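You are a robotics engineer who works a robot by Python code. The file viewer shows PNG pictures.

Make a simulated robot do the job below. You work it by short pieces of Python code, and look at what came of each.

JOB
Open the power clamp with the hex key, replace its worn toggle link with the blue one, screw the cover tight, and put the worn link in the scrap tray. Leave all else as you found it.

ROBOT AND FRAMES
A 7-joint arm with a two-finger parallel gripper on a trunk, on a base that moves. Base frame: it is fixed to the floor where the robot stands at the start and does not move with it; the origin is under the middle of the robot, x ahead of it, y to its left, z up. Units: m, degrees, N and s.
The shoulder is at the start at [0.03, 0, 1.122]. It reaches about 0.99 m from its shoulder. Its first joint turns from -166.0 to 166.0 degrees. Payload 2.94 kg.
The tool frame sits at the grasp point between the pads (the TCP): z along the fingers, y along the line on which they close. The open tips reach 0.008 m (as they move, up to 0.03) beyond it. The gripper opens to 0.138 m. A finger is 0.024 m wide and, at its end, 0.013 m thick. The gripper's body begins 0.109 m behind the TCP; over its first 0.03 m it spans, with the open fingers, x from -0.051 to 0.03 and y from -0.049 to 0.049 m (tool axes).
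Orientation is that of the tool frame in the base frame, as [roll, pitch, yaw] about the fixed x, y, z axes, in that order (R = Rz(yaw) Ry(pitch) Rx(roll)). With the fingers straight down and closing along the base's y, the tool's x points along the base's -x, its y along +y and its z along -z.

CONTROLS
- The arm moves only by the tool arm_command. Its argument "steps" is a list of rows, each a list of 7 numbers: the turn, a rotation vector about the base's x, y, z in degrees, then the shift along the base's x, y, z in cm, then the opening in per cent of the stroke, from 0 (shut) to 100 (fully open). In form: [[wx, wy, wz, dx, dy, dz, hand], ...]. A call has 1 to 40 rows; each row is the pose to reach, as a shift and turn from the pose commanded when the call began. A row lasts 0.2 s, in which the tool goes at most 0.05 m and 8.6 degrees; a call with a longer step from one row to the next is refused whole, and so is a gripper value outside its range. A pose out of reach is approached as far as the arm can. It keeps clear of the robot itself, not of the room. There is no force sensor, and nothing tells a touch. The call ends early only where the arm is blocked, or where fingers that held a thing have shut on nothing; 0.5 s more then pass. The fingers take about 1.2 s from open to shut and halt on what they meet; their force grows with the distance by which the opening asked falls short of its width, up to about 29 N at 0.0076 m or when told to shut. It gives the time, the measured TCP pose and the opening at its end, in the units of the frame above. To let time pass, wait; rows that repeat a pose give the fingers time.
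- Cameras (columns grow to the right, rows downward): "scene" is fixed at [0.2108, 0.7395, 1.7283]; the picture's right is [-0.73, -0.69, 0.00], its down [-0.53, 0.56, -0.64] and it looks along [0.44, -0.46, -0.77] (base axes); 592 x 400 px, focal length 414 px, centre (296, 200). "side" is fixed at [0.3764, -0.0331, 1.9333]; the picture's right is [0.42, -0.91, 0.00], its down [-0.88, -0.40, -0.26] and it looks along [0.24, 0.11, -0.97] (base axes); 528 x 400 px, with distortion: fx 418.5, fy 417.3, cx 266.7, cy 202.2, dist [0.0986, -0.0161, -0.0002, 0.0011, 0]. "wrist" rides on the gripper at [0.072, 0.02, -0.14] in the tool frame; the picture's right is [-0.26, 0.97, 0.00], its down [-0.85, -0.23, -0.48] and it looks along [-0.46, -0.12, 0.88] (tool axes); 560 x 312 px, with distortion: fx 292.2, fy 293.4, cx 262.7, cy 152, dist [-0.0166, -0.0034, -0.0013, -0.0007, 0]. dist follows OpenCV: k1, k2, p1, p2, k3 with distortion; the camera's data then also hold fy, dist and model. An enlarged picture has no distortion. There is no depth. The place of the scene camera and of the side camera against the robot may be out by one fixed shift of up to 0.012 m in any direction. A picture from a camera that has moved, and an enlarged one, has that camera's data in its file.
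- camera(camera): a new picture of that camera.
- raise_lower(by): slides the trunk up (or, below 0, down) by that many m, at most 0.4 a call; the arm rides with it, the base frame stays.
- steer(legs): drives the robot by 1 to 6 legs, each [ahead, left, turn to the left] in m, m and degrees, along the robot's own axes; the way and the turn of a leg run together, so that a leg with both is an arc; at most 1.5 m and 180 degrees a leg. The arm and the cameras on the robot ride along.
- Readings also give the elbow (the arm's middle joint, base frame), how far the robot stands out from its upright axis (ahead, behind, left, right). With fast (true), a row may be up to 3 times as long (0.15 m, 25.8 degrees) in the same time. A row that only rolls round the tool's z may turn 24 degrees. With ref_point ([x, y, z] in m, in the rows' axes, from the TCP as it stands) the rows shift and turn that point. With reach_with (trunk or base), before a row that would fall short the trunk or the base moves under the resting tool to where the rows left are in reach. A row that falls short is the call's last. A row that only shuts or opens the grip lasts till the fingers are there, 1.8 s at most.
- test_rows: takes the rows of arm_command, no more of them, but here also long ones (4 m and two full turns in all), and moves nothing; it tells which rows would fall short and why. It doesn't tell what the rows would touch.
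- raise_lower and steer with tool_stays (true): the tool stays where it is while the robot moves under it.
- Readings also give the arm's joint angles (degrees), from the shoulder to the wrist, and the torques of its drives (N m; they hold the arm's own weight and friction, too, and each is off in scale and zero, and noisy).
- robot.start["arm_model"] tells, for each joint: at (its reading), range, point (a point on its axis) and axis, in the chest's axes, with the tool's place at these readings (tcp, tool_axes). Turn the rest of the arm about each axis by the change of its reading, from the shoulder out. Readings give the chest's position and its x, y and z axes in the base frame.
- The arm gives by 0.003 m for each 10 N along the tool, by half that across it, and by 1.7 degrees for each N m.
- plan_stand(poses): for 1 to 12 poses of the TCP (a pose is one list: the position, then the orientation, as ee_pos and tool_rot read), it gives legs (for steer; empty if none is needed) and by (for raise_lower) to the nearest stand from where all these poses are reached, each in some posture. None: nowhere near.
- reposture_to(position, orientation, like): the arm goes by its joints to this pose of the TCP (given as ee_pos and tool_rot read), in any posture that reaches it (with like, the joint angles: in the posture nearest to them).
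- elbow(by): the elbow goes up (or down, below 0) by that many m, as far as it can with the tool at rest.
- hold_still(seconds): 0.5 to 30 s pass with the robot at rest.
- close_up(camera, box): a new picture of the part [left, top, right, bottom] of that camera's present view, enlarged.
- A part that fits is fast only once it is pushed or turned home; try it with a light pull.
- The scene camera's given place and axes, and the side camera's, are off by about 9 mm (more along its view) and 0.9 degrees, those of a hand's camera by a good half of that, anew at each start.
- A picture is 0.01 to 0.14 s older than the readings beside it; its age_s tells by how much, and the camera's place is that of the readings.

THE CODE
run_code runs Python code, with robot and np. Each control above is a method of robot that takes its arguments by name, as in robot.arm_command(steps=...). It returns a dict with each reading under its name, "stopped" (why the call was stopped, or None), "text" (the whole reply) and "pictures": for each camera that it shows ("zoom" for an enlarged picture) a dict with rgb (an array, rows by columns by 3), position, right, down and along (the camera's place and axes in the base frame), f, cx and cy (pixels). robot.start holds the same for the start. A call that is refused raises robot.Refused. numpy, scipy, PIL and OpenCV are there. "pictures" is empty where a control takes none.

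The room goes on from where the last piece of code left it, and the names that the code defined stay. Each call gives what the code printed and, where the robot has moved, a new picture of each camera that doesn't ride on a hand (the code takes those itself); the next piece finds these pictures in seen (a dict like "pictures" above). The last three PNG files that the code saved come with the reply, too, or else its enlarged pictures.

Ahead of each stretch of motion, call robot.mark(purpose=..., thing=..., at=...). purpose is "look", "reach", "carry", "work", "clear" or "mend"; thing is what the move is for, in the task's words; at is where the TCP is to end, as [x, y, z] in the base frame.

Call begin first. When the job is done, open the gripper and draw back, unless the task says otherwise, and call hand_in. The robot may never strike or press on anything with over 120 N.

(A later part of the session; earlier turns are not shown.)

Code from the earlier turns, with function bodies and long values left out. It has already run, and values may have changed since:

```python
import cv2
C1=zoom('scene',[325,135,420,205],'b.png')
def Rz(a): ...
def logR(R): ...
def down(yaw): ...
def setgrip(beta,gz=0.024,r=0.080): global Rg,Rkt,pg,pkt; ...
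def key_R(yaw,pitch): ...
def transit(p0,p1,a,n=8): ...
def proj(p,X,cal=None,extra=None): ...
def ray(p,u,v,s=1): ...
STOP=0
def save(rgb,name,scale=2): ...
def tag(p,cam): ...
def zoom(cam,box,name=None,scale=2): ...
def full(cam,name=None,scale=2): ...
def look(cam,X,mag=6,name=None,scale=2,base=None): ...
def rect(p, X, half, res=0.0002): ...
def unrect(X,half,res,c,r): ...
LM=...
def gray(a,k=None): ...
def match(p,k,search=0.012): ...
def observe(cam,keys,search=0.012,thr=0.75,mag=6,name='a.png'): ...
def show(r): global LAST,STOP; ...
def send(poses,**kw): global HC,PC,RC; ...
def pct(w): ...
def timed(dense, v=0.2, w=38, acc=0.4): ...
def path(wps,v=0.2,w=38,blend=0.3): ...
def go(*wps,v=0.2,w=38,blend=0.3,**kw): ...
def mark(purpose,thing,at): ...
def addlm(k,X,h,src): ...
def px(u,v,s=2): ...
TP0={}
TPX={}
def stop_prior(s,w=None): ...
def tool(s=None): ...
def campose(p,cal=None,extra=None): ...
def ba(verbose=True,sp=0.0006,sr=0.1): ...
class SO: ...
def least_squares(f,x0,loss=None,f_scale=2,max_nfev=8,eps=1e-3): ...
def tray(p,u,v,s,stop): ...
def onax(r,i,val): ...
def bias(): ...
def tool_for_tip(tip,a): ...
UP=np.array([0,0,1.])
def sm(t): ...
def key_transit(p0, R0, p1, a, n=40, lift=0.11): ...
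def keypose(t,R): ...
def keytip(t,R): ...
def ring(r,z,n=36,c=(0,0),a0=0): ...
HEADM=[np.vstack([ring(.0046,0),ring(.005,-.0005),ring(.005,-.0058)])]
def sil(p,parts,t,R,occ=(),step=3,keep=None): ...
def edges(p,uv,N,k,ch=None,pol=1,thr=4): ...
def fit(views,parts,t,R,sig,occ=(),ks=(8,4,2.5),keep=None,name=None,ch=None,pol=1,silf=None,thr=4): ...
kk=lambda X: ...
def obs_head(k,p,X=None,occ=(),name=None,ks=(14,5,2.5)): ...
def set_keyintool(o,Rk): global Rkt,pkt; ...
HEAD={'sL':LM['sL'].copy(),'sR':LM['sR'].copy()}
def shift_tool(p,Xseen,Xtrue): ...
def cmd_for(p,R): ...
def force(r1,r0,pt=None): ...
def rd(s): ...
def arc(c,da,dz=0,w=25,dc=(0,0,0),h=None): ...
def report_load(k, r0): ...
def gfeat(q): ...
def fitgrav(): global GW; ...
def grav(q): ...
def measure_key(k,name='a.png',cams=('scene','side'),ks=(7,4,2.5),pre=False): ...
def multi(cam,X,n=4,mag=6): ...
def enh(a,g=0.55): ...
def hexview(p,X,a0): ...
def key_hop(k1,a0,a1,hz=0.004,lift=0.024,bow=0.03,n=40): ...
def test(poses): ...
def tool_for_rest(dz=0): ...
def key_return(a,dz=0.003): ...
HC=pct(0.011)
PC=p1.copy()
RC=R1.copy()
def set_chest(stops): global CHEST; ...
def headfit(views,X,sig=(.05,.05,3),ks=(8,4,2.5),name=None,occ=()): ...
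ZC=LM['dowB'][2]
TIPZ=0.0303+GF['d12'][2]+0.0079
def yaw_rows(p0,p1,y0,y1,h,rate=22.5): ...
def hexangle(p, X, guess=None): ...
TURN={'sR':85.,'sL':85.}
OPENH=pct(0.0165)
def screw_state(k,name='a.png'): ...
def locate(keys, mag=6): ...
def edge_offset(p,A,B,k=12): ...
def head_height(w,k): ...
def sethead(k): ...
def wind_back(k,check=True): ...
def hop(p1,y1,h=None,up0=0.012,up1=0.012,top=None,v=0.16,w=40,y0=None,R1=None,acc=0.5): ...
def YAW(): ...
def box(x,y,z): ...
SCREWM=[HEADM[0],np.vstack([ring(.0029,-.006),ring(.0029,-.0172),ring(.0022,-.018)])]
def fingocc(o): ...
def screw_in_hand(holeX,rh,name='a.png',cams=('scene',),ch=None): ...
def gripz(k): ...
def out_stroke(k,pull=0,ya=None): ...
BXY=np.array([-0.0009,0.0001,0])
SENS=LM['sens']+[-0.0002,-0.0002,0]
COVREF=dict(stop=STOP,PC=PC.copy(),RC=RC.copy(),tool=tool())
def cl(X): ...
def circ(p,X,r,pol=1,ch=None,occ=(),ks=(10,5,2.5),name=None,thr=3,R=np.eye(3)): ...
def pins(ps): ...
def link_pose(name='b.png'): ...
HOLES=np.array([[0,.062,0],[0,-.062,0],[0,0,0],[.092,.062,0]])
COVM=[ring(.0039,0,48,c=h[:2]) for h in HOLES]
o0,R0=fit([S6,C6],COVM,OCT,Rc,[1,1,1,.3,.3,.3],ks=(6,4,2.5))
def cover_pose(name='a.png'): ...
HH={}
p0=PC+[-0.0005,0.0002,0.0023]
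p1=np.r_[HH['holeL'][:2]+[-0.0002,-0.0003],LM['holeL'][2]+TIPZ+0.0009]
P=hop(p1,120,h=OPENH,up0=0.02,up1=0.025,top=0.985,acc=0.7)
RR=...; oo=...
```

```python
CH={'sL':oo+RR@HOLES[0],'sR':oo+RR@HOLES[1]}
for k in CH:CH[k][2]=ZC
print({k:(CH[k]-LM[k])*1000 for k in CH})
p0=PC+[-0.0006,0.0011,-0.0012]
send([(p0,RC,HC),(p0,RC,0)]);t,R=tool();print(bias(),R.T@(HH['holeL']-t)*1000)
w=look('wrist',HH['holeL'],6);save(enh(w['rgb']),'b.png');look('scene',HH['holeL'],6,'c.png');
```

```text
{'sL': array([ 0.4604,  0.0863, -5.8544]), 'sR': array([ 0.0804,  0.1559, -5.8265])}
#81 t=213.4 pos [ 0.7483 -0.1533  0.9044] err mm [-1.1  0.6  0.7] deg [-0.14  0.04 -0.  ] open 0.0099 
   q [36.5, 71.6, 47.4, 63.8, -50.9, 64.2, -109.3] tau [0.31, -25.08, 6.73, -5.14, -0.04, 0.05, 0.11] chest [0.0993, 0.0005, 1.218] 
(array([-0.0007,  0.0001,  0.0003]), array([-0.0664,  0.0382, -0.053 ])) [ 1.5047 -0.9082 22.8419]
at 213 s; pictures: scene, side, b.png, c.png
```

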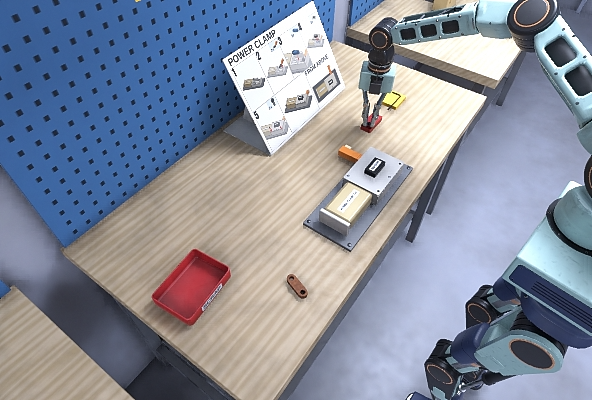

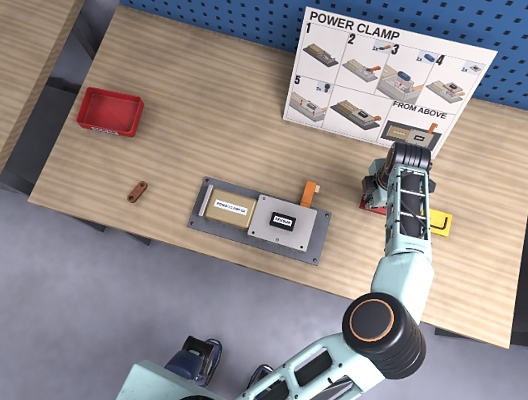

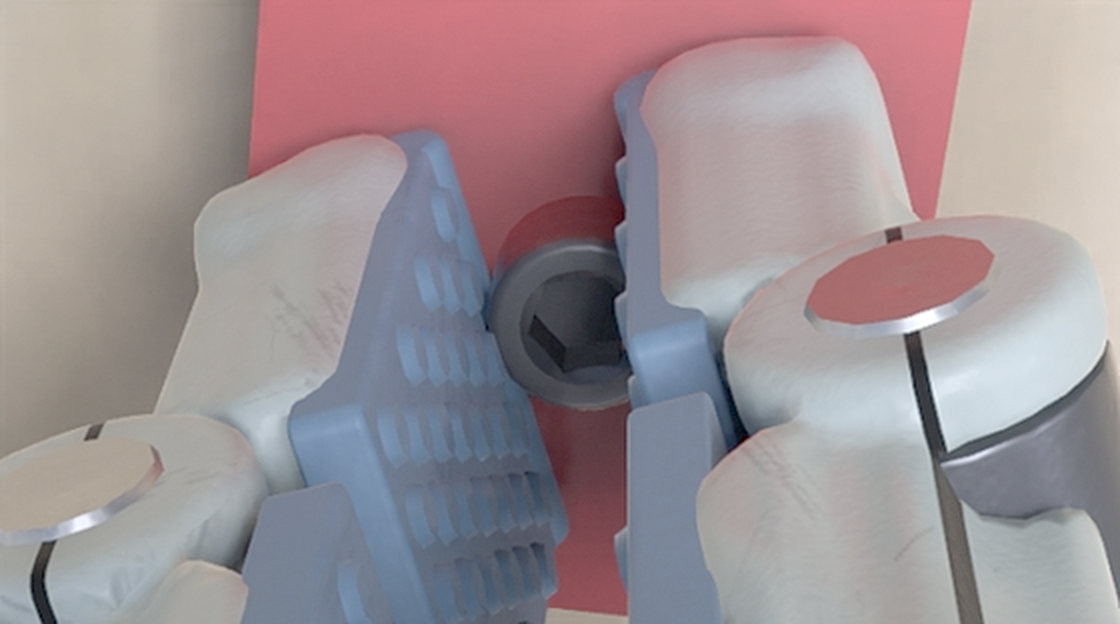

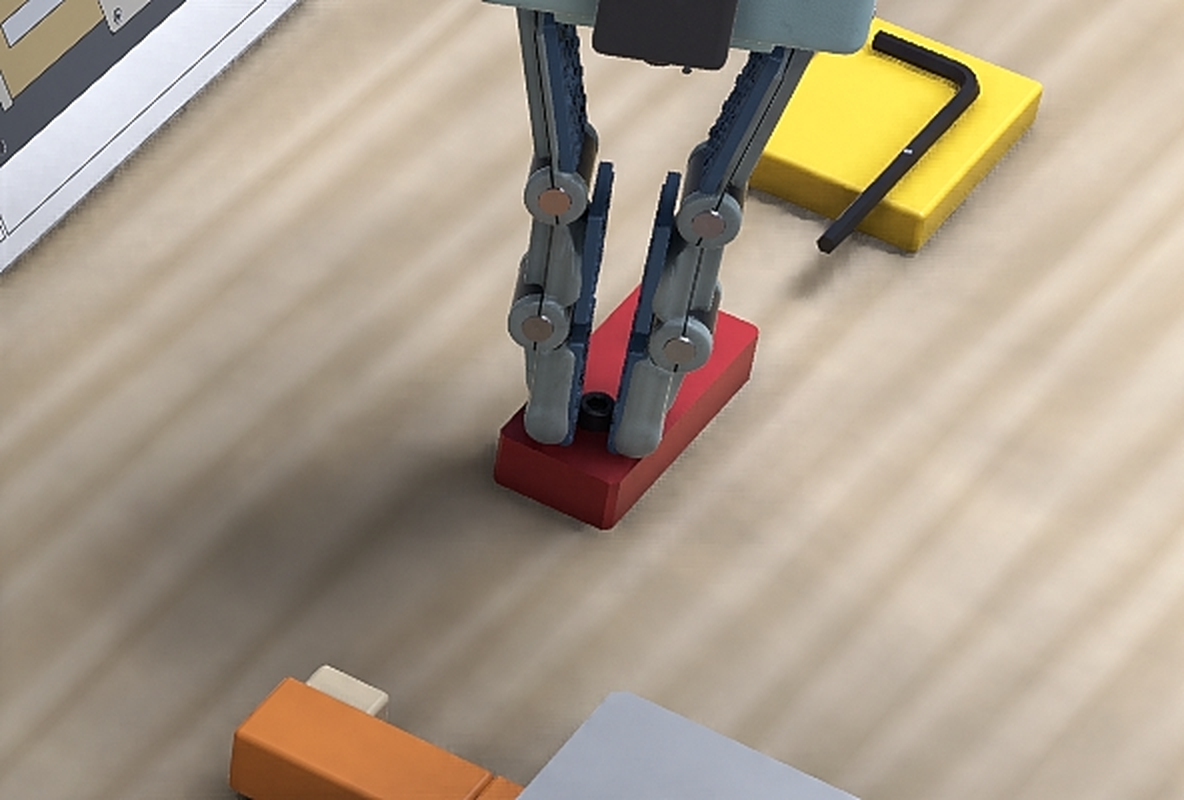

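```python
YS=117
p1=CH['sL']+UP*(0.0228+0.018+0.003)-down(YS)@[0.0012,0,0]+[-0.0006,0,0]
PCs=PC.copy();pre=[(PC+[0.0004,0,0.001],RC,0),(PC+[0.0006,-0.0002,0.005],RC,0),(PC+[0.0006,-0.0002,0.011],RC,0)];PC=pre[-1][0]
P=pre+hop(p1,YS,up0=0.02,up1=0.025,top=1.01,acc=0.6);PC=PCs
def screw_in_hand(holeX,rh=0.0039,hz=0.0228,hx=0.0):
    t,R=tool();X=t+R@[hx,0,hz]
    w=look('wrist',X+R[:,2]*0.012,6);save(enh(w['rgb']),'b.png');c=look('scene',X,6)
    hh,_=fit([w],[ring(rh,0,60)],holeX,np.eye(3),[3,3,.01,.01,.01,.01],occ=fingocc(0.0098)+[X+SCREWM[0],X+SCREWM[1]],ks=(12,6,3),thr=3);shift_tool(w,hh,holeX)
    t,R=tool();X=t+R@[hx,0,hz]
    def silf(p,parts,tt,RR,occ=(),keep=None):
        oc=fingocc(0.0098) if p['cam']=='wrist' else []
        A=sil(p,parts[:1],tt,RR,occ=oc+[tt+parts[1]@RR.T],keep=lambda V:abs(V@R[:,1])<0.0036);B=sil(p,parts[1:],tt,RR,occ=oc+[tt+parts[0]@RR.T,holeX+ring(rh,0)])
        return np.vstack([A[0],B[0]]),np.vstack([A[1],B[1]])
    X,Rs=fit([w,c],SCREWM,X,np.eye(3),[1,1,.5,.5,.5,.01],ks=(10,5,3),silf=silf,thr=3)
    tip=X-Rs[:,2]*0.018;print('tip-hole mm',((tip-holeX)*1000).round(2),'head-hole',((X-holeX)*1000).round(2),'head in tool',(R.T@(X-t)*1000).round(2),'tilt',logR(Rs).round(1))
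    ims=[]
    for p,h in ((w,95),(c,36)):
        cc_=proj(p,X-UP*0.011);S=300/h;im=enh(cv2.warpAffine(p['rgb'],np.array([[S,0,300-cc_[0]*S],[0,S,300-cc_[1]*S]]),(600,600),flags=cv2.INTER_CUBIC),0.7).copy()
        for V,col in ((X+SCREWM[0]@Rs.T,(0,255,0)),(X+SCREWM[1]@Rs.T,(0,255,0)),(holeX+ring(rh,0),(255,255,0))):
            cv2.polylines(im,[cv2.convexHull(((proj(p,V)-cc_)*S+300).astype(np.float32)).round().astype(np.int32)],True,col,1)
        ims.append(im)
    save(np.hstack(ims),'a.png',1);return tip-holeX,X
if test(P):
    mark('carry','left screw to cover',CH['sL']+UP*0.034);send(P);print(bias())
    e,X=screw_in_hand(CH['sL'],hx=0.0012)
```

```text
every row is in reach
#82 t=217.7 pos [0.5459 0.0835 0.9563] err mm [ 1.1  0.  -0.3] deg [ 0.18  0.09 -0.1 ] open 0.0099 
   q [30.9, 43.8, 52.4, 118.0, -51.2, 44.6, -63.1] tau [0.17, -16.23, 5.94, -3.99, 0.0, -0.15, 0.17] chest [0.0994, 0.0004, 1.2175] 
(array([ 0.0017, -0.0004, -0.0003]), array([ 0.1217,  0.0962, -0.177 ]))
  fit d [-0.76 -0.18 -0.    0.    0.    0.  ] n [5] med res 0.04
  fit d [-0.02  0.27  0.19 -0.02 -0.09  0.  ] n [14, 16] med res 0.37
tip-hole mm [1.86 0.11 2.95] head-hole [ 1.84  0.12 20.95] head in tool [ 0.95 -0.11 22.61] tilt [-0.  -0.1  0. ]
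at 218 s; pictures: scene, side, b.png, a.png
```

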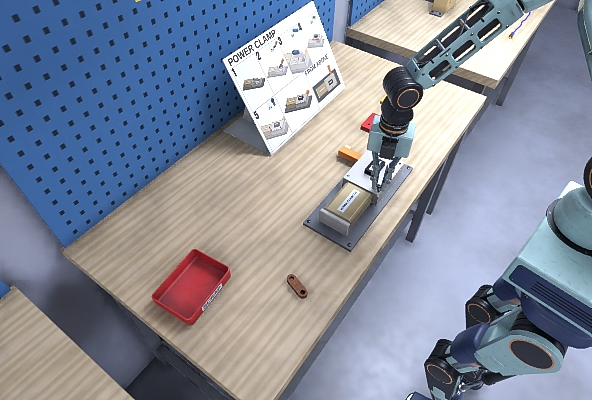

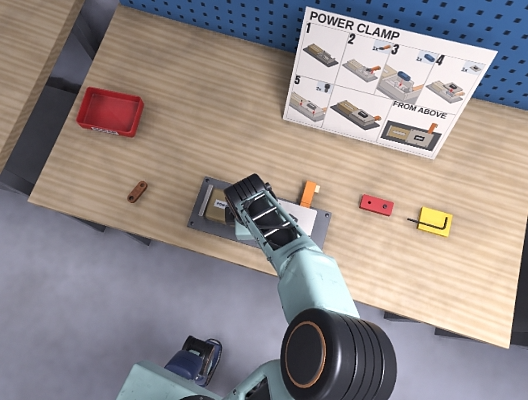

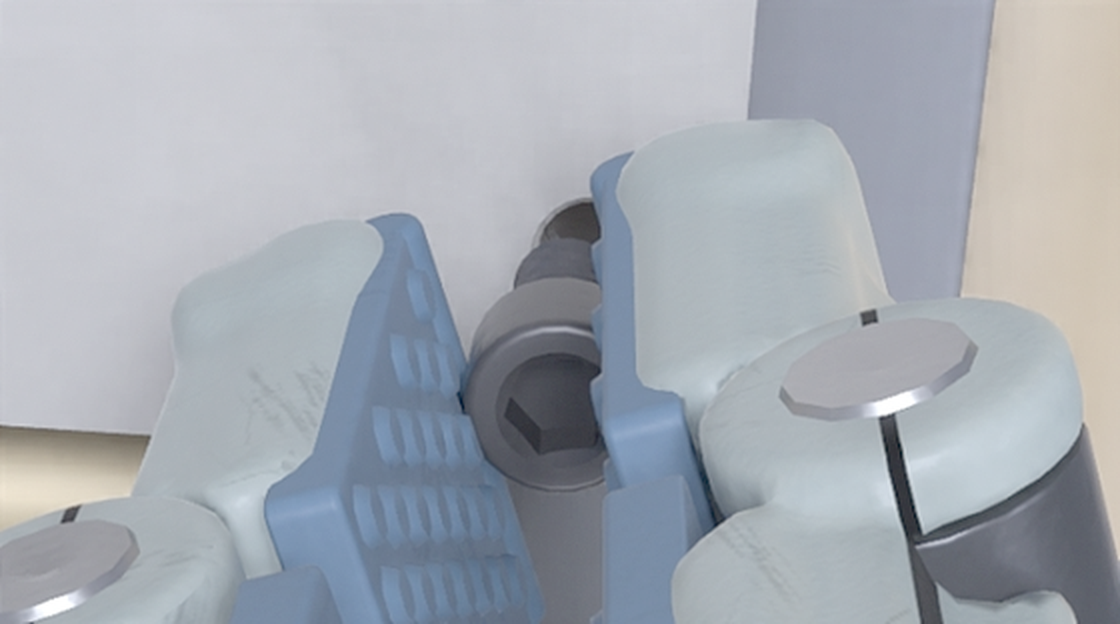

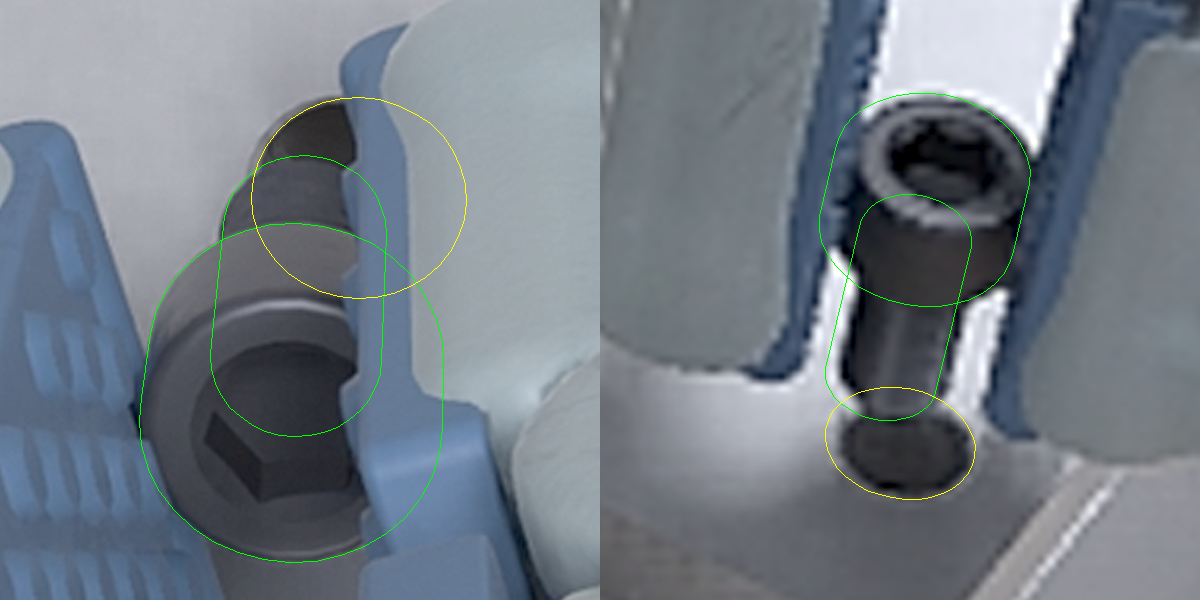

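```python
d=np.array([-0.0011,0.0,0])
send([(PC+d+UP*z,RC,0) for z in (-0.0006,-0.002,-0.0036,-0.0046)]);print(bias())
locate(['dowB','sens']);TP0[STOP]=tool();TPX[STOP]=np.zeros(6)
e,X=screw_in_hand(CH['sL'],hz=0.0226,hx=0.001)
```

```text
#83 t=218.9 pos [0.5456 0.0836 0.9516] err mm [ 1.9  0.1 -0.4] deg [ 0.18  0.09 -0.1 ] open 0.0099 
   q [30.5, 44.1, 51.8, 118.3, -51.7, 44.0, -62.6] tau [0.19, -16.98, 6.41, -3.94, 0.13, -0.09, 0.19] chest [0.0994, 0.0004, 1.2175] 
(array([ 0.0015, -0.0008, -0.0001]), array([ 0.1071,  0.1422, -0.1892]))
  located by ['dowB'] [ 0.19  0.29  0.01  0.   -0.    0.  ]
  fit d [-0.49  0.18  0.   -0.    0.    0.  ] n [7] med res 0.09
  fit d [ 0.07  0.16 -0.16 -0.01  0.    0.  ] n [10, 11] med res 0.25
tip-hole mm [ 0.35 -0.3  -1.73] head-hole [ 0.35 -0.29 16.27] head in tool [ 0.89 -0.13 22.76] tilt [-0.  0.  0.]
at 219 s; pictures: scene, side, b.png, a.png
```

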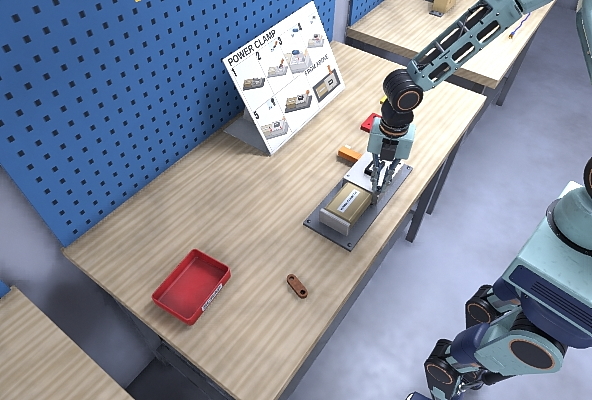

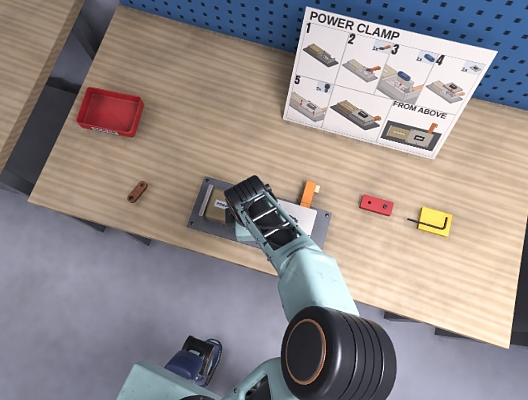

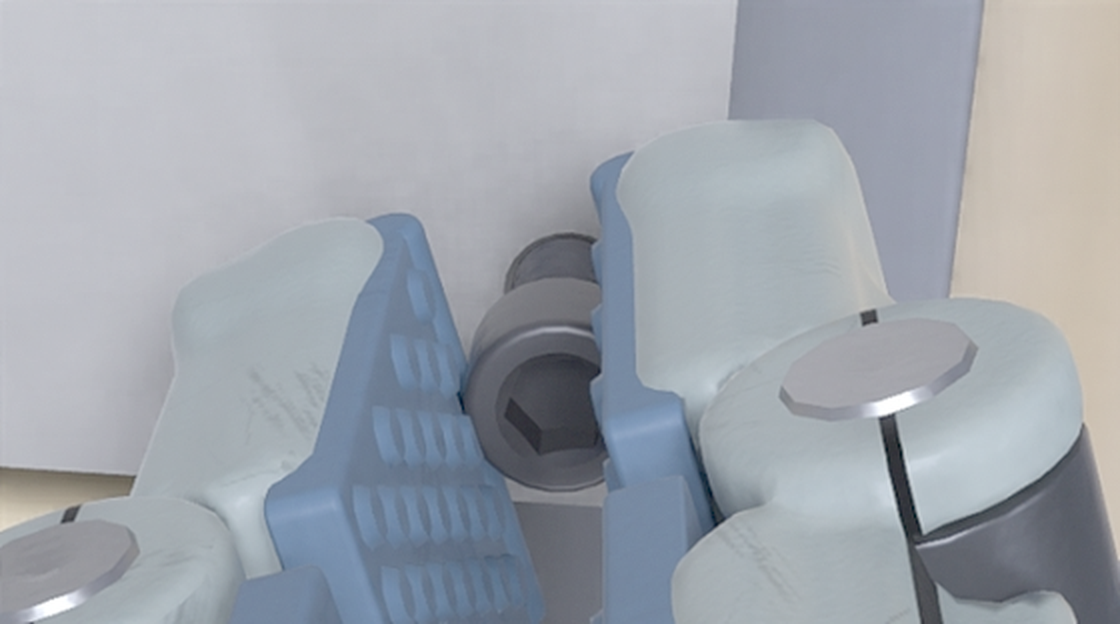

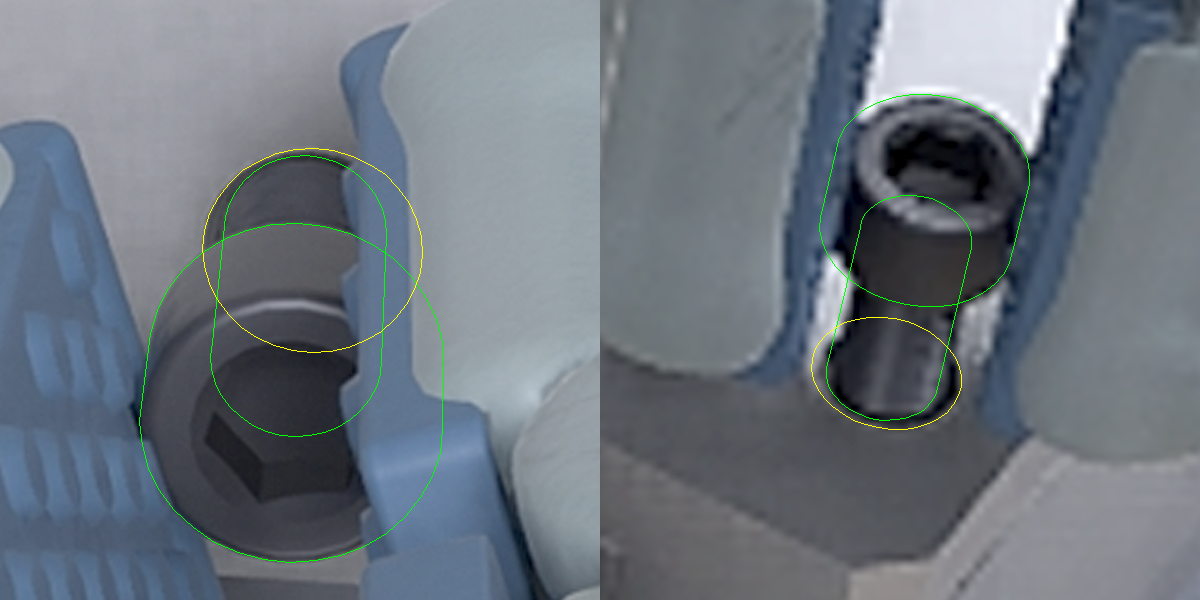

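```python
mark('work','start left screw in its thread',CH['sL']+UP*0.0335)
d=np.array([-0.0003,0.0002,0])
send([(PC+d+UP*z,RC,0) for z in (-0.0012,-0.0035,-0.0055,-0.0066)]);print(bias())
locate(['dowB','sens']);TP0[STOP]=tool();TPX[STOP]=np.zeros(6)
e,X=screw_in_hand(CH['sL'],rh=0.0037,hz=0.0227,hx=0.0009)
```

```text
#84 t=219.8 pos [0.5437 0.0838 0.9465] err mm [0.3 0.1 1.1] deg [ 0.09  0.05 -0.1 ] open 0.0093 
   q [29.8, 44.6, 51.0, 118.3, -52.5, 43.4, -62.0] tau [-1.16, -15.47, 6.1, -2.33, 0.37, -0.23, 0.2] chest [0.1, 0.0011, 1.218] 
(array([ 0.0012, -0.0003,  0.001 ]), array([ 0.0338,  0.0426, -0.1497]))
  located by ['dowB'] [ 0.09  0.19  0.01  0.   -0.    0.  ]
  fit d [-0.35  0.05  0.   -0.    0.   -0.  ] n [5] med res 0.15
  fit d [ 0.42 -0.85  0.12 10.02  0.04  0.  ] n [10, 25] med res 0.41
tip-hole mm [-0.13  2.6  -6.77] head-hole [-0.11 -0.54 10.95] head in tool [ 1.85  0.   22.58] tilt [10.  0.  0.]
at 220 s; pictures: scene, side, b.png, a.png
```

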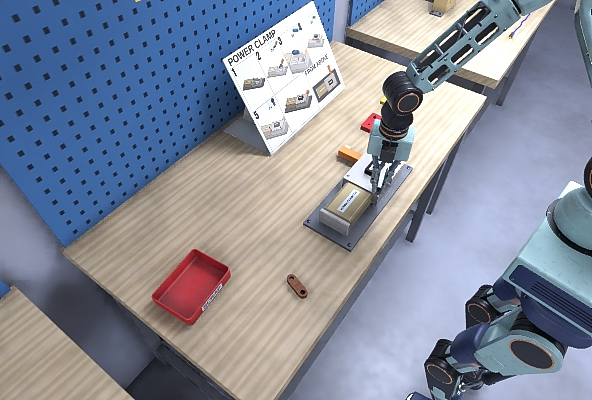

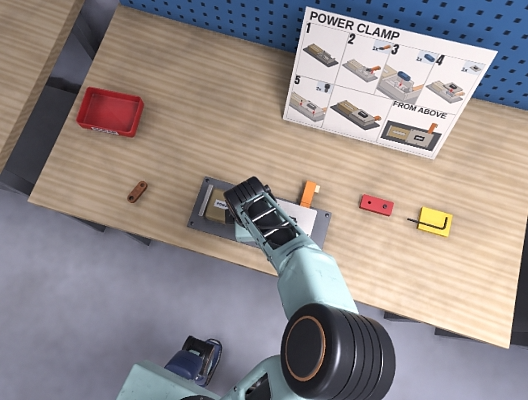

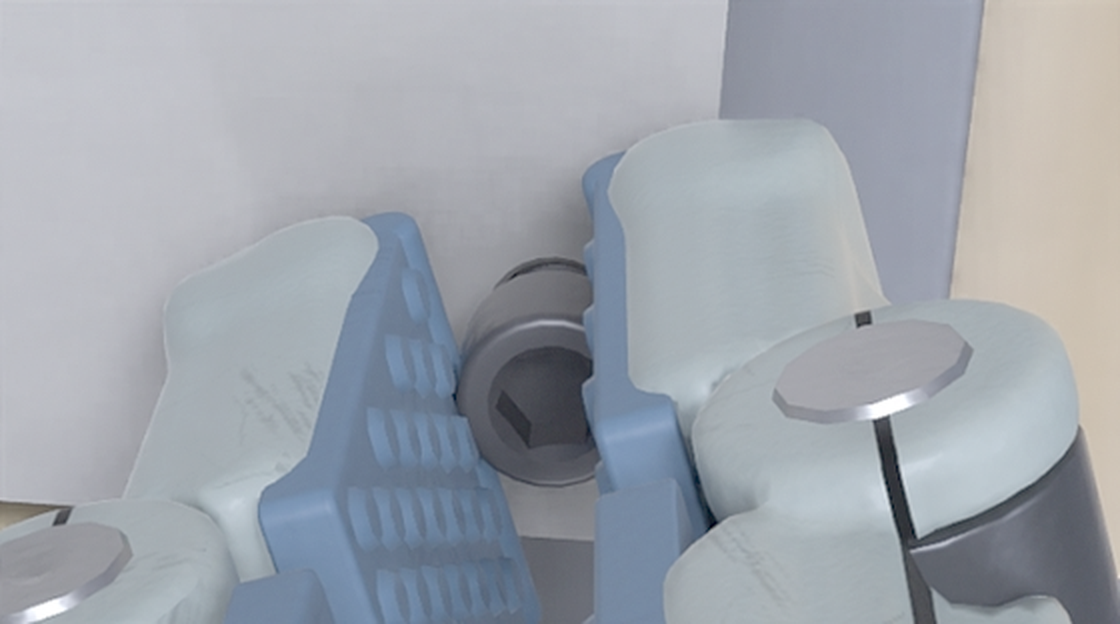

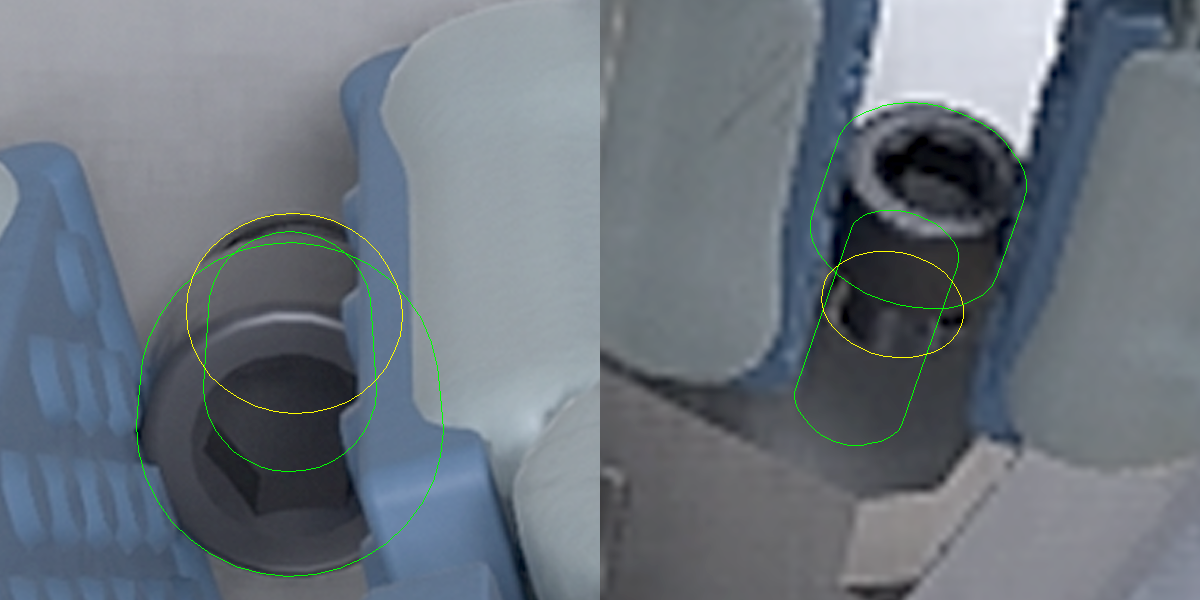

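```python
def in_rows(k,y0,y1,hx=0.0,dz_extra=0.0,rate=22.5):
    c0=PC+down(y0)@[hx,0,0];c1=np.r_[(LM[k]+BXY)[:2],PC[2]-0.001*abs(y1-y0)/360+dz_extra]
    return [(p-R@[hx,0,0],R,h) for p,R,h in yaw_rows(c0,c1,y0,y1,0,rate)]
BXY=np.array([-0.0008,0.0001,0])
P=in_rows('sL',YS,-158,hx=0.0012,dz_extra=0.0003,rate=18)
P+=[(P[-1][0]+UP*0.0018,P[-1][1],0),(P[-1][0]+UP*0.0033,P[-1][1],0)]
z0=tool()[0][2]
send(P);print(bias(),'dz',(tool()[0][2]-z0)*1000)
w=look('wrist',LM['sL']+UP*0.004,6);save(enh(w['rgb']),'b.png')
```

```text
#85 t=223.8 pos [0.5445 0.0814 0.946 ] err mm [ 0.9 -0.6 -2.2] deg [-0.34  0.3  -0.1 ] open 0.0093 
   q [-24.3, 32.8, -15.3, 118.4, 15.8, 30.9, 155.8] tau [-0.74, -23.13, -2.38, -7.73, 0.24, -0.29, 0.2] chest [0.101, -0.0004, 1.2173] 
(array([ 0.0009, -0.0005, -0.0022]), array([-0.2449,  0.2072, -0.1693])) dz -0.29444770178943536
at 224 s; pictures: scene, side, b.png
```

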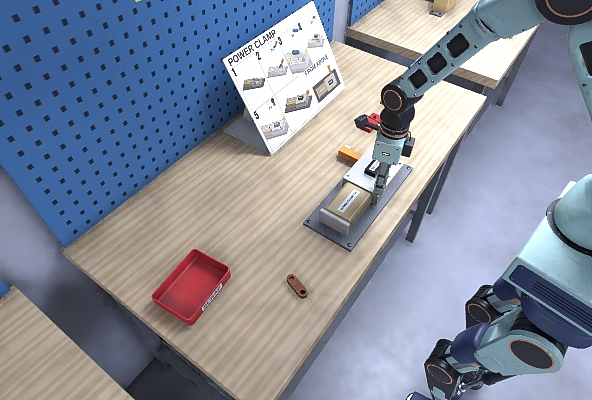

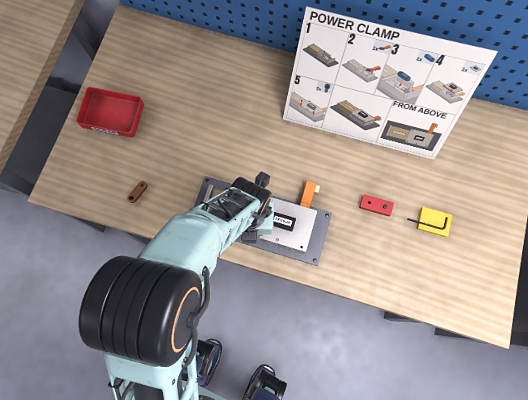

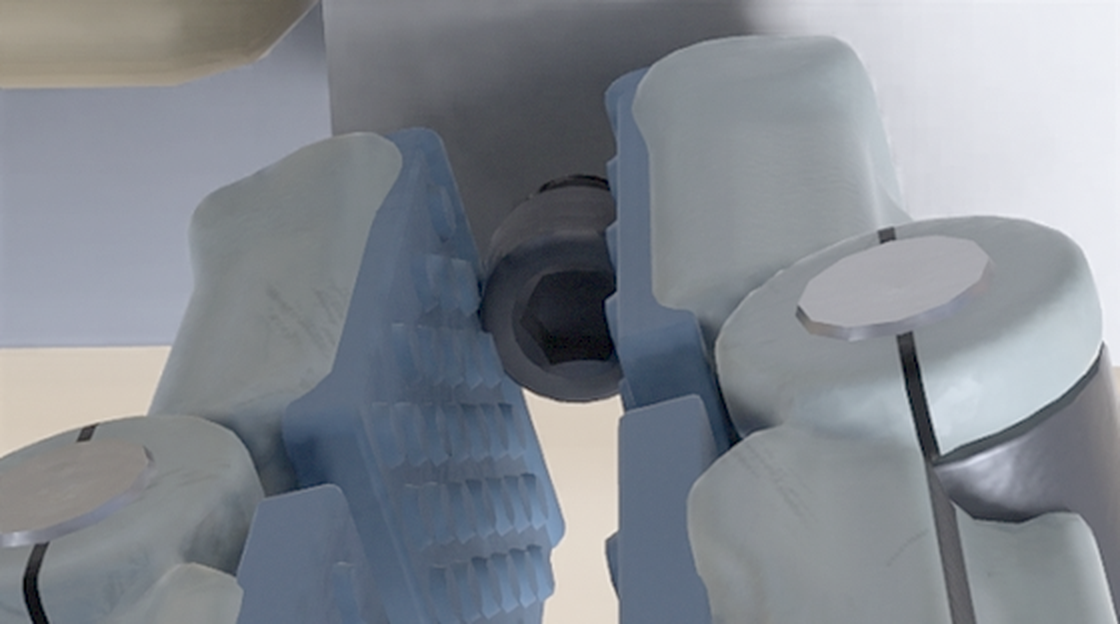

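```python
HCAL={'sL':7.1-0.245,'sR':7.1-0.2}
def check_in(k):
    w,X=screw_state(k);h=float(hexangle(w,X)[0]);ht=head_height(w,k)[1]*1000-HCAL[k];print('  => hex %.1f'%h,'height in turns %.2f'%ht,'counted %.2f'%(TURN[k]/360));return h,ht
def in_stroke(k,deg,ye):
    y0=ye+deg;p1=np.r_[HEAD[k][:2],max(ZC+TIPZ+0.0006+deg/360*0.001,HEAD[k][2]+0.0205)]+BXY
    ys=YAW();ys=ys-360 if ys>170 else ys
    P=yaw_rows(PC,p1,ys,y0,OPENH)+[(p1,down(y0),0)];p2=p1-UP*0.001*deg/360
    P+=yaw_rows(p1,p2,y0,ye,0)+[(p2,down(ye),OPENH)]
    send(P);TURN[k]-=deg;sethead(k);return check_in(k)
p0=PC-UP*0.0022
mark('work','run in left screw',np.r_[LM['sL'][:2],ZC+TIPZ+0.0006])
send([(p0,RC,0),(p0,RC,OPENH)])
TURN['sL']=4.3*360;sethead('sL');h,ht=check_in('sL');TURN['sL']=ht*360;sethead('sL');HIST=[(0,h,ht)]
if test(yaw_rows(PC,PC,-158,202,OPENH)+yaw_rows(PC,PC,202,-158,OPENH)):
    for i in range(2):HIST.append((360,)+in_stroke('sL',360,-158))
```

```text
#86 t=224.6 pos [0.5447 0.0812 0.9464] err mm [ 1.1 -0.8  0.4] deg [ 0.26 -0.11 -0.1 ] open 0.0166 
   q [-23.8, 32.6, -14.9, 118.6, 16.2, 30.4, 155.2] tau [0.61, -17.15, -2.36, -5.08, 0.1, -0.01, 0.14] chest [0.1006, -0.0003, 1.2175] 
  fit d [-0.15 -0.14 -0.   -0.    0.    0.  ] n [56] med res 0.52
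  head seen - expected mm [-0.15 -0.14 -0.  ] head in tool [-0.19  0.09 23.92] hex [42.3  0.5] expected 55.7 turns 4.30
  fit d [-0.15 -0.14 -0.   -0.    0.    0.  ] n [56] med res 0.52
  => hex 42.3 height in turns 4.73 counted 4.30
would fall short: row 9, 10, 11, 12, 13, 14, 21, 22, 23, 24, 25, 26 (row 9: joint 7 at its end (1 is at the shoulder); short by 0.002 m and 104.0 degrees; another posture of the arm reaches the last pose; with reach_with the robot looks for a place from which the rows are in reach)
at 225 s; pictures: scene, side, b.png, a.png
```

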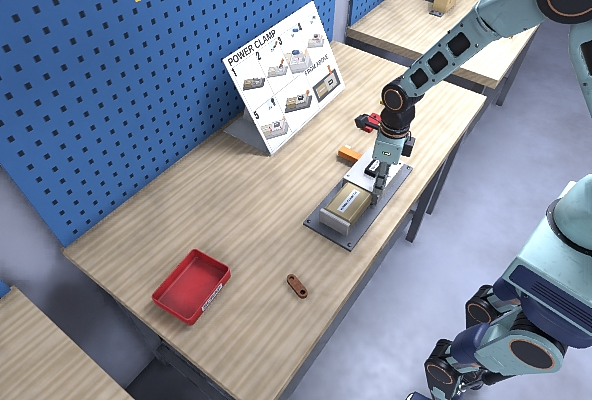

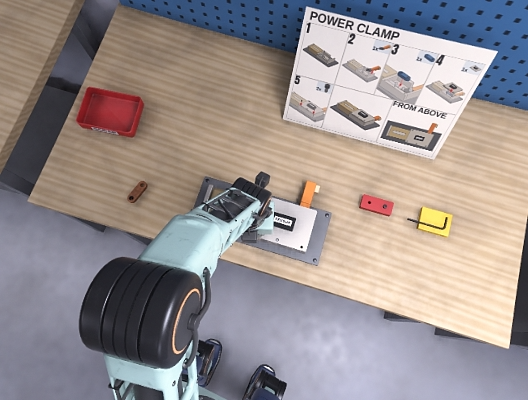

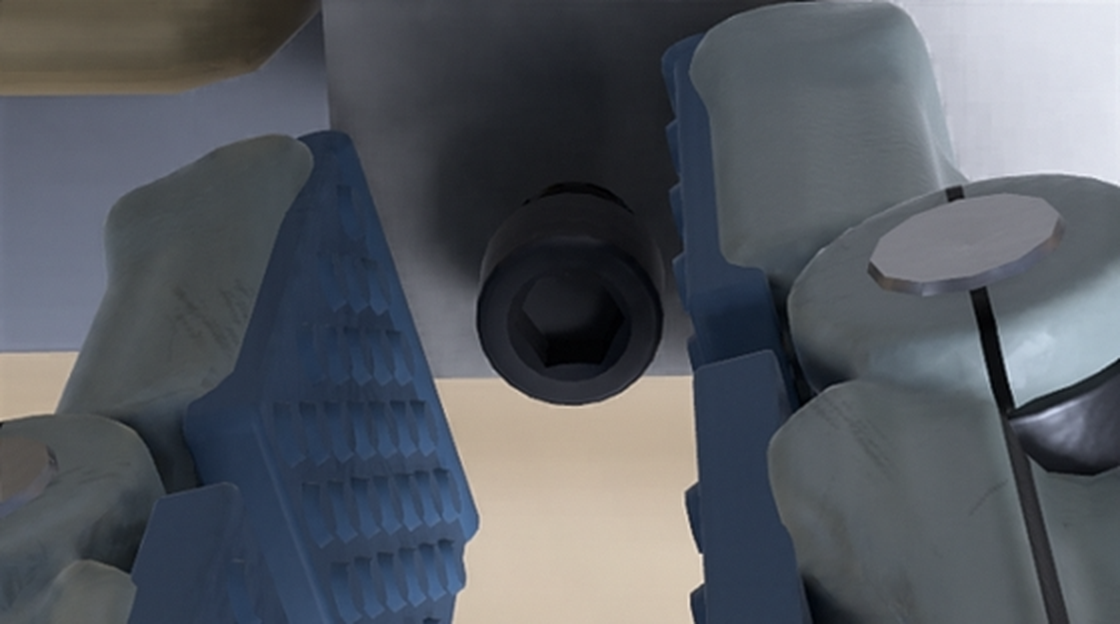

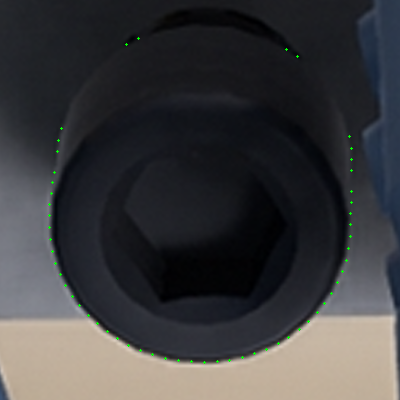

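```python
txt=robot.test_rows(steps=[[0,0,float(y),0,0,0,12] for y in list(range(20,361,20))+list(range(340,-1,-20))])['text'];print(txt)
TURN['sL']=4.3*360;sethead('sL')
def scene_height(k,name='c.png'):
    c=multi('scene',HEAD[k],3);t,R=tool()
    keep=lambda V:abs(V@R[:,1])<0.003 and V[2]>-0.002
    X0,_=fit([C1],HEADM,LM[k],np.eye(3),[.01,.01,3,.01,.01,.01],ks=(8,5,3),keep=keep)
    X,_=fit([c],HEADM,HEAD[k],np.eye(3),[.001,.001,3,.001,.001,.001],ks=(8,5,3),keep=keep,name=name);print('  scene height mm %.3f'%((X-X0)[2]*1000),(X-LM[k])*1000);return (X-X0)[2]*1000
if txt.startswith('every'):
    for i in range(3):HIST.append((360,)+in_stroke('sL',360,-158))
    send(yaw_rows(PC,np.r_[PC[:2],ZC+TIPZ+0.0014],-158,117,OPENH));scene_height('sL')
```

```text
every row is in reach
#87 t=232.7 pos [0.5453 0.083  0.9431] err mm [0.6 0.6 0.6] deg [ 0.02  0.22 -0.4 ] open 0.0166 
   q [-22.7, 33.1, -13.6, 118.0, 14.8, 30.6, 156.8] tau [-0.17, -17.53, -2.09, -5.03, -0.03, -0.14, 0.12] chest [0.1005, -0.0003, 1.2168] 
  fit d [ 0.44  0.32 -0.   -0.    0.    0.  ] n [65] med res 0.66
  head seen - expected mm [ 0.44  0.32 -0.  ] head in tool [-0.42  0.05 21.41] hex [44.3  0.6] expected 55.7 turns 3.30
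  fit d [ 0.44  0.32 -0.   -0.    0.    0.  ] n [65] med res 0.66
  => hex 44.3 height in turns 3.77 counted 3.30
#88 t=241.2 pos [0.5446 0.0821 0.9425] err mm [-0.1 -0.3  0.5] deg [-0.04  0.09 -0.1 ] open 0.0166 
   q [-23.3, 33.3, -14.2, 118.3, 15.6, 30.1, 155.9] tau [0.89, -18.51, -2.34, -4.6, 0.09, -0.1, 0.11] chest [0.1006, -0.0002, 1.2177] 
  fit d [ 0.21  0.09 -0.   -0.    0.    0.  ] n [49] med res 0.42
  head seen - expected mm [ 0.21  0.09 -0.  ] head in tool [ 0.33  0.66 20.82] hex [44.4  0.5] expected 55.7 turns 2.30
  fit d [ 0.21  0.09 -0.   -0.    0.    0.  ] n [49] med res 0.42
  => hex 44.4 height in turns 2.71 counted 2.30
#89 t=249.3 pos [0.5448 0.0819 0.9409] err mm [ 0.1 -0.5 -1.1] deg [ 0.15 -0.37 -0.1 ] open 0.0166 
   q [-22.3, 33.1, -13.1, 118.6, 14.7, 29.6, 156.6] tau [-0.04, -17.42, -2.78, -4.42, -0.07, -0.04, 0.13] chest [0.1002, 0.001, 1.2179] 
  fit d [-0.39  0.17 -0.   -0.    0.    0.  ] n [47] med res 0.40
  head seen - expected mm [-0.39  0.17 -0.  ] head in tool [-0.08  0.2  21.67] hex [46.4  0.5] expected 55.7 turns 1.30
  fit d [-0.39  0.17 -0.   -0.    0.    0.  ] n [47] med res 0.40
  => hex 46.4 height in turns 1.74 counted 1.30
#90 t=252.5 pos [0.5451 0.0822 0.9431] err mm [ 0.4 -0.2  0.3] deg [-0.09  0.18 -0.  ] open 0.0166 
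   q [30.5, 45.7, 51.9, 118.2, -54.2, 44.1, -61.0] tau [0.22, -16.43, 6.52, -3.68, 0.03, -0.03, 0.16] chest [0.1003, 0.0007, 1.2174] 
  fit d [-0.   -0.    0.03 -0.    0.   -0.  ] n [9] med res 0.00
  fit d [ 0.    0.    0.11  0.   -0.   -0.  ] n [9] med res 0.00
  scene height mm 1.380 [0.     0.     1.4144]
at 252 s; pictures: scene, side, b.png, a.png, c.png
```

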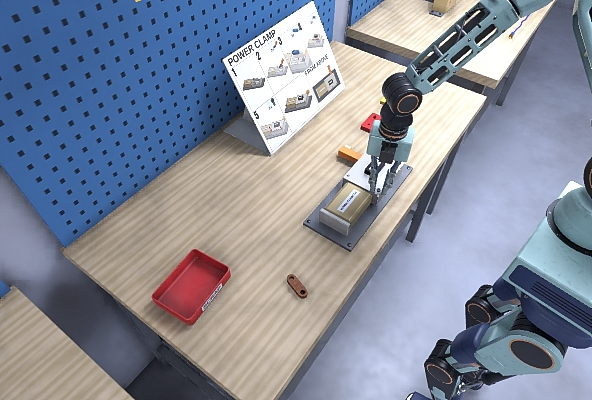

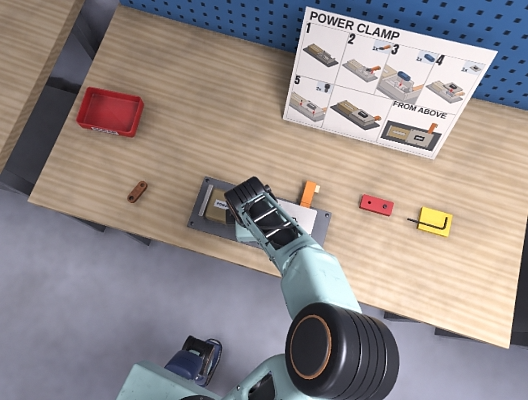

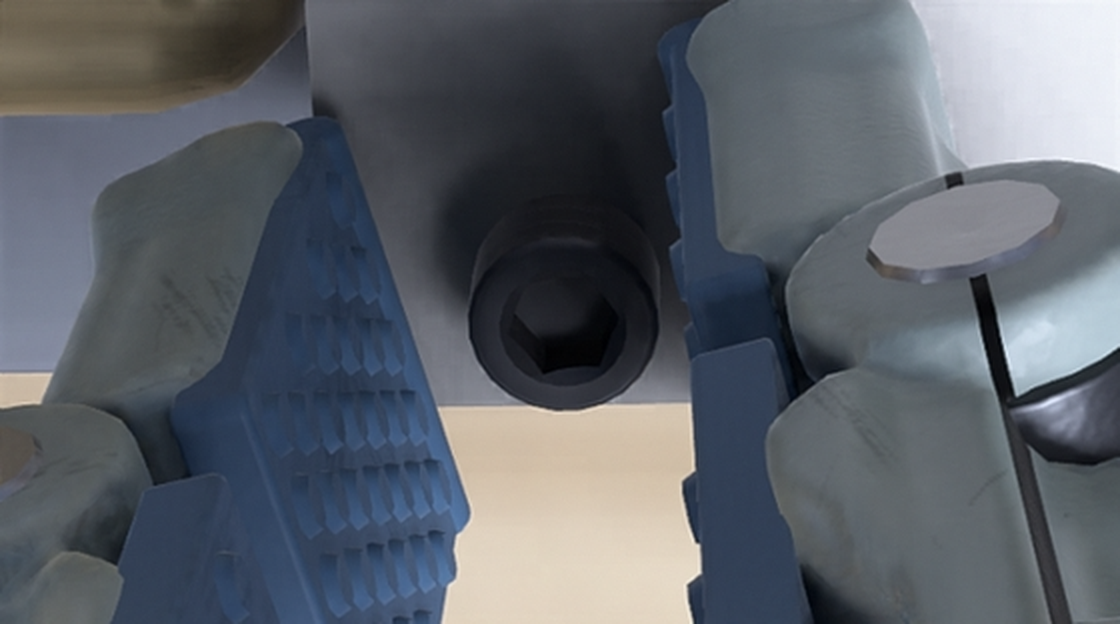

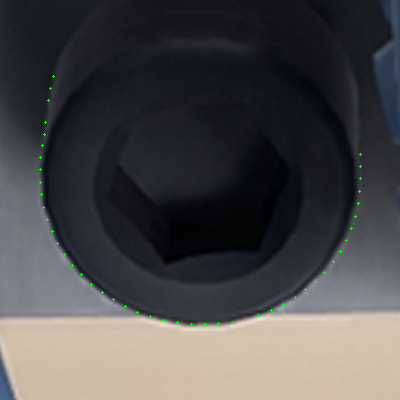

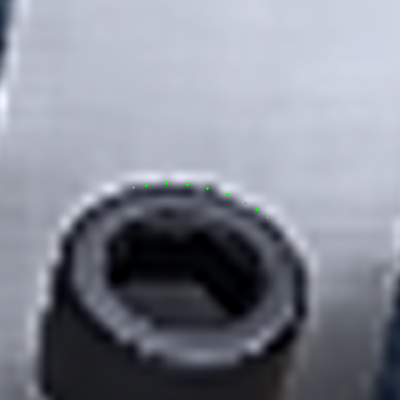

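```python
def stroke(k,y0,y1):
    p1=PC.copy();p2=np.r_[p1[:2],max(p1[2]-0.001*(y0-y1)/360,ZC+TIPZ+0.0005)]
    send([(p1,RC,0)]+yaw_rows(p1,p2,y0,y1,0)+[(p2,down(y1),OPENH)]);TURN[k]-=y0-y1;sethead(k)
TURN['sL']=1.38*360
stroke('sL',117,-134);check_in('sL')
send(yaw_rows(PC,np.r_[PC[:2],ZC+TIPZ+0.0009],-134,117,OPENH));ht=scene_height('sL');w,X=screw_state('sL')
```

```text
#91 t=256.2 pos [0.5445 0.0835 0.9413] err mm [-0.2  1.1 -0.8] deg [ 0.07  0.35 -0.3 ] open 0.0166 
   q [-17.4, 32.8, -7.4, 118.0, 8.2, 29.9, 138.3] tau [0.02, -17.57, -1.73, -4.92, -0.03, -0.07, 0.11] chest [0.1003, 0.0009, 1.218] 
  fit d [-0.1  -0.11 -0.    0.    0.   -0.  ] n [59] med res 0.29
  head seen - expected mm [-0.1  -0.11 -0.  ] head in tool [-0.19  0.2  22.28] hex [50.   0.6] expected 13.5 turns 0.68
  fit d [-0.1  -0.11 -0.    0.    0.   -0.  ] n [59] med res 0.29
  => hex 50.0 height in turns 1.07 counted 0.68
#92 t=259.3 pos [0.5445 0.0816 0.9429] err mm [-0.2 -0.8  0.6] deg [-0.13  0.04  0.1 ] open 0.0166 
   q [31.0, 46.2, 52.5, 118.2, -54.9, 44.5, -60.6] tau [-0.17, -17.43, 6.35, -3.88, 0.02, -0.02, 0.16] chest [0.1003, 0.001, 1.2176] 
  fit d [-0.   -0.    0.03 -0.    0.   -0.  ] n [9] med res 0.00
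  fit d [ 0.    0.    0.07  0.   -0.   -0.  ] n [9] med res 0.12
  scene height mm 0.715 [0.     0.     0.7494]
  fit d [-0.06  0.42 -0.    0.    0.   -0.  ] n [76] med res 0.35
  head seen - expected mm [-0.06  0.42 -0.  ] head in tool [-0.71 -0.14 23.69] hex [50.7  0.7] expected 13.5 turns 0.68
at 259 s; pictures: scene, side, c.png, b.png, a.png
```

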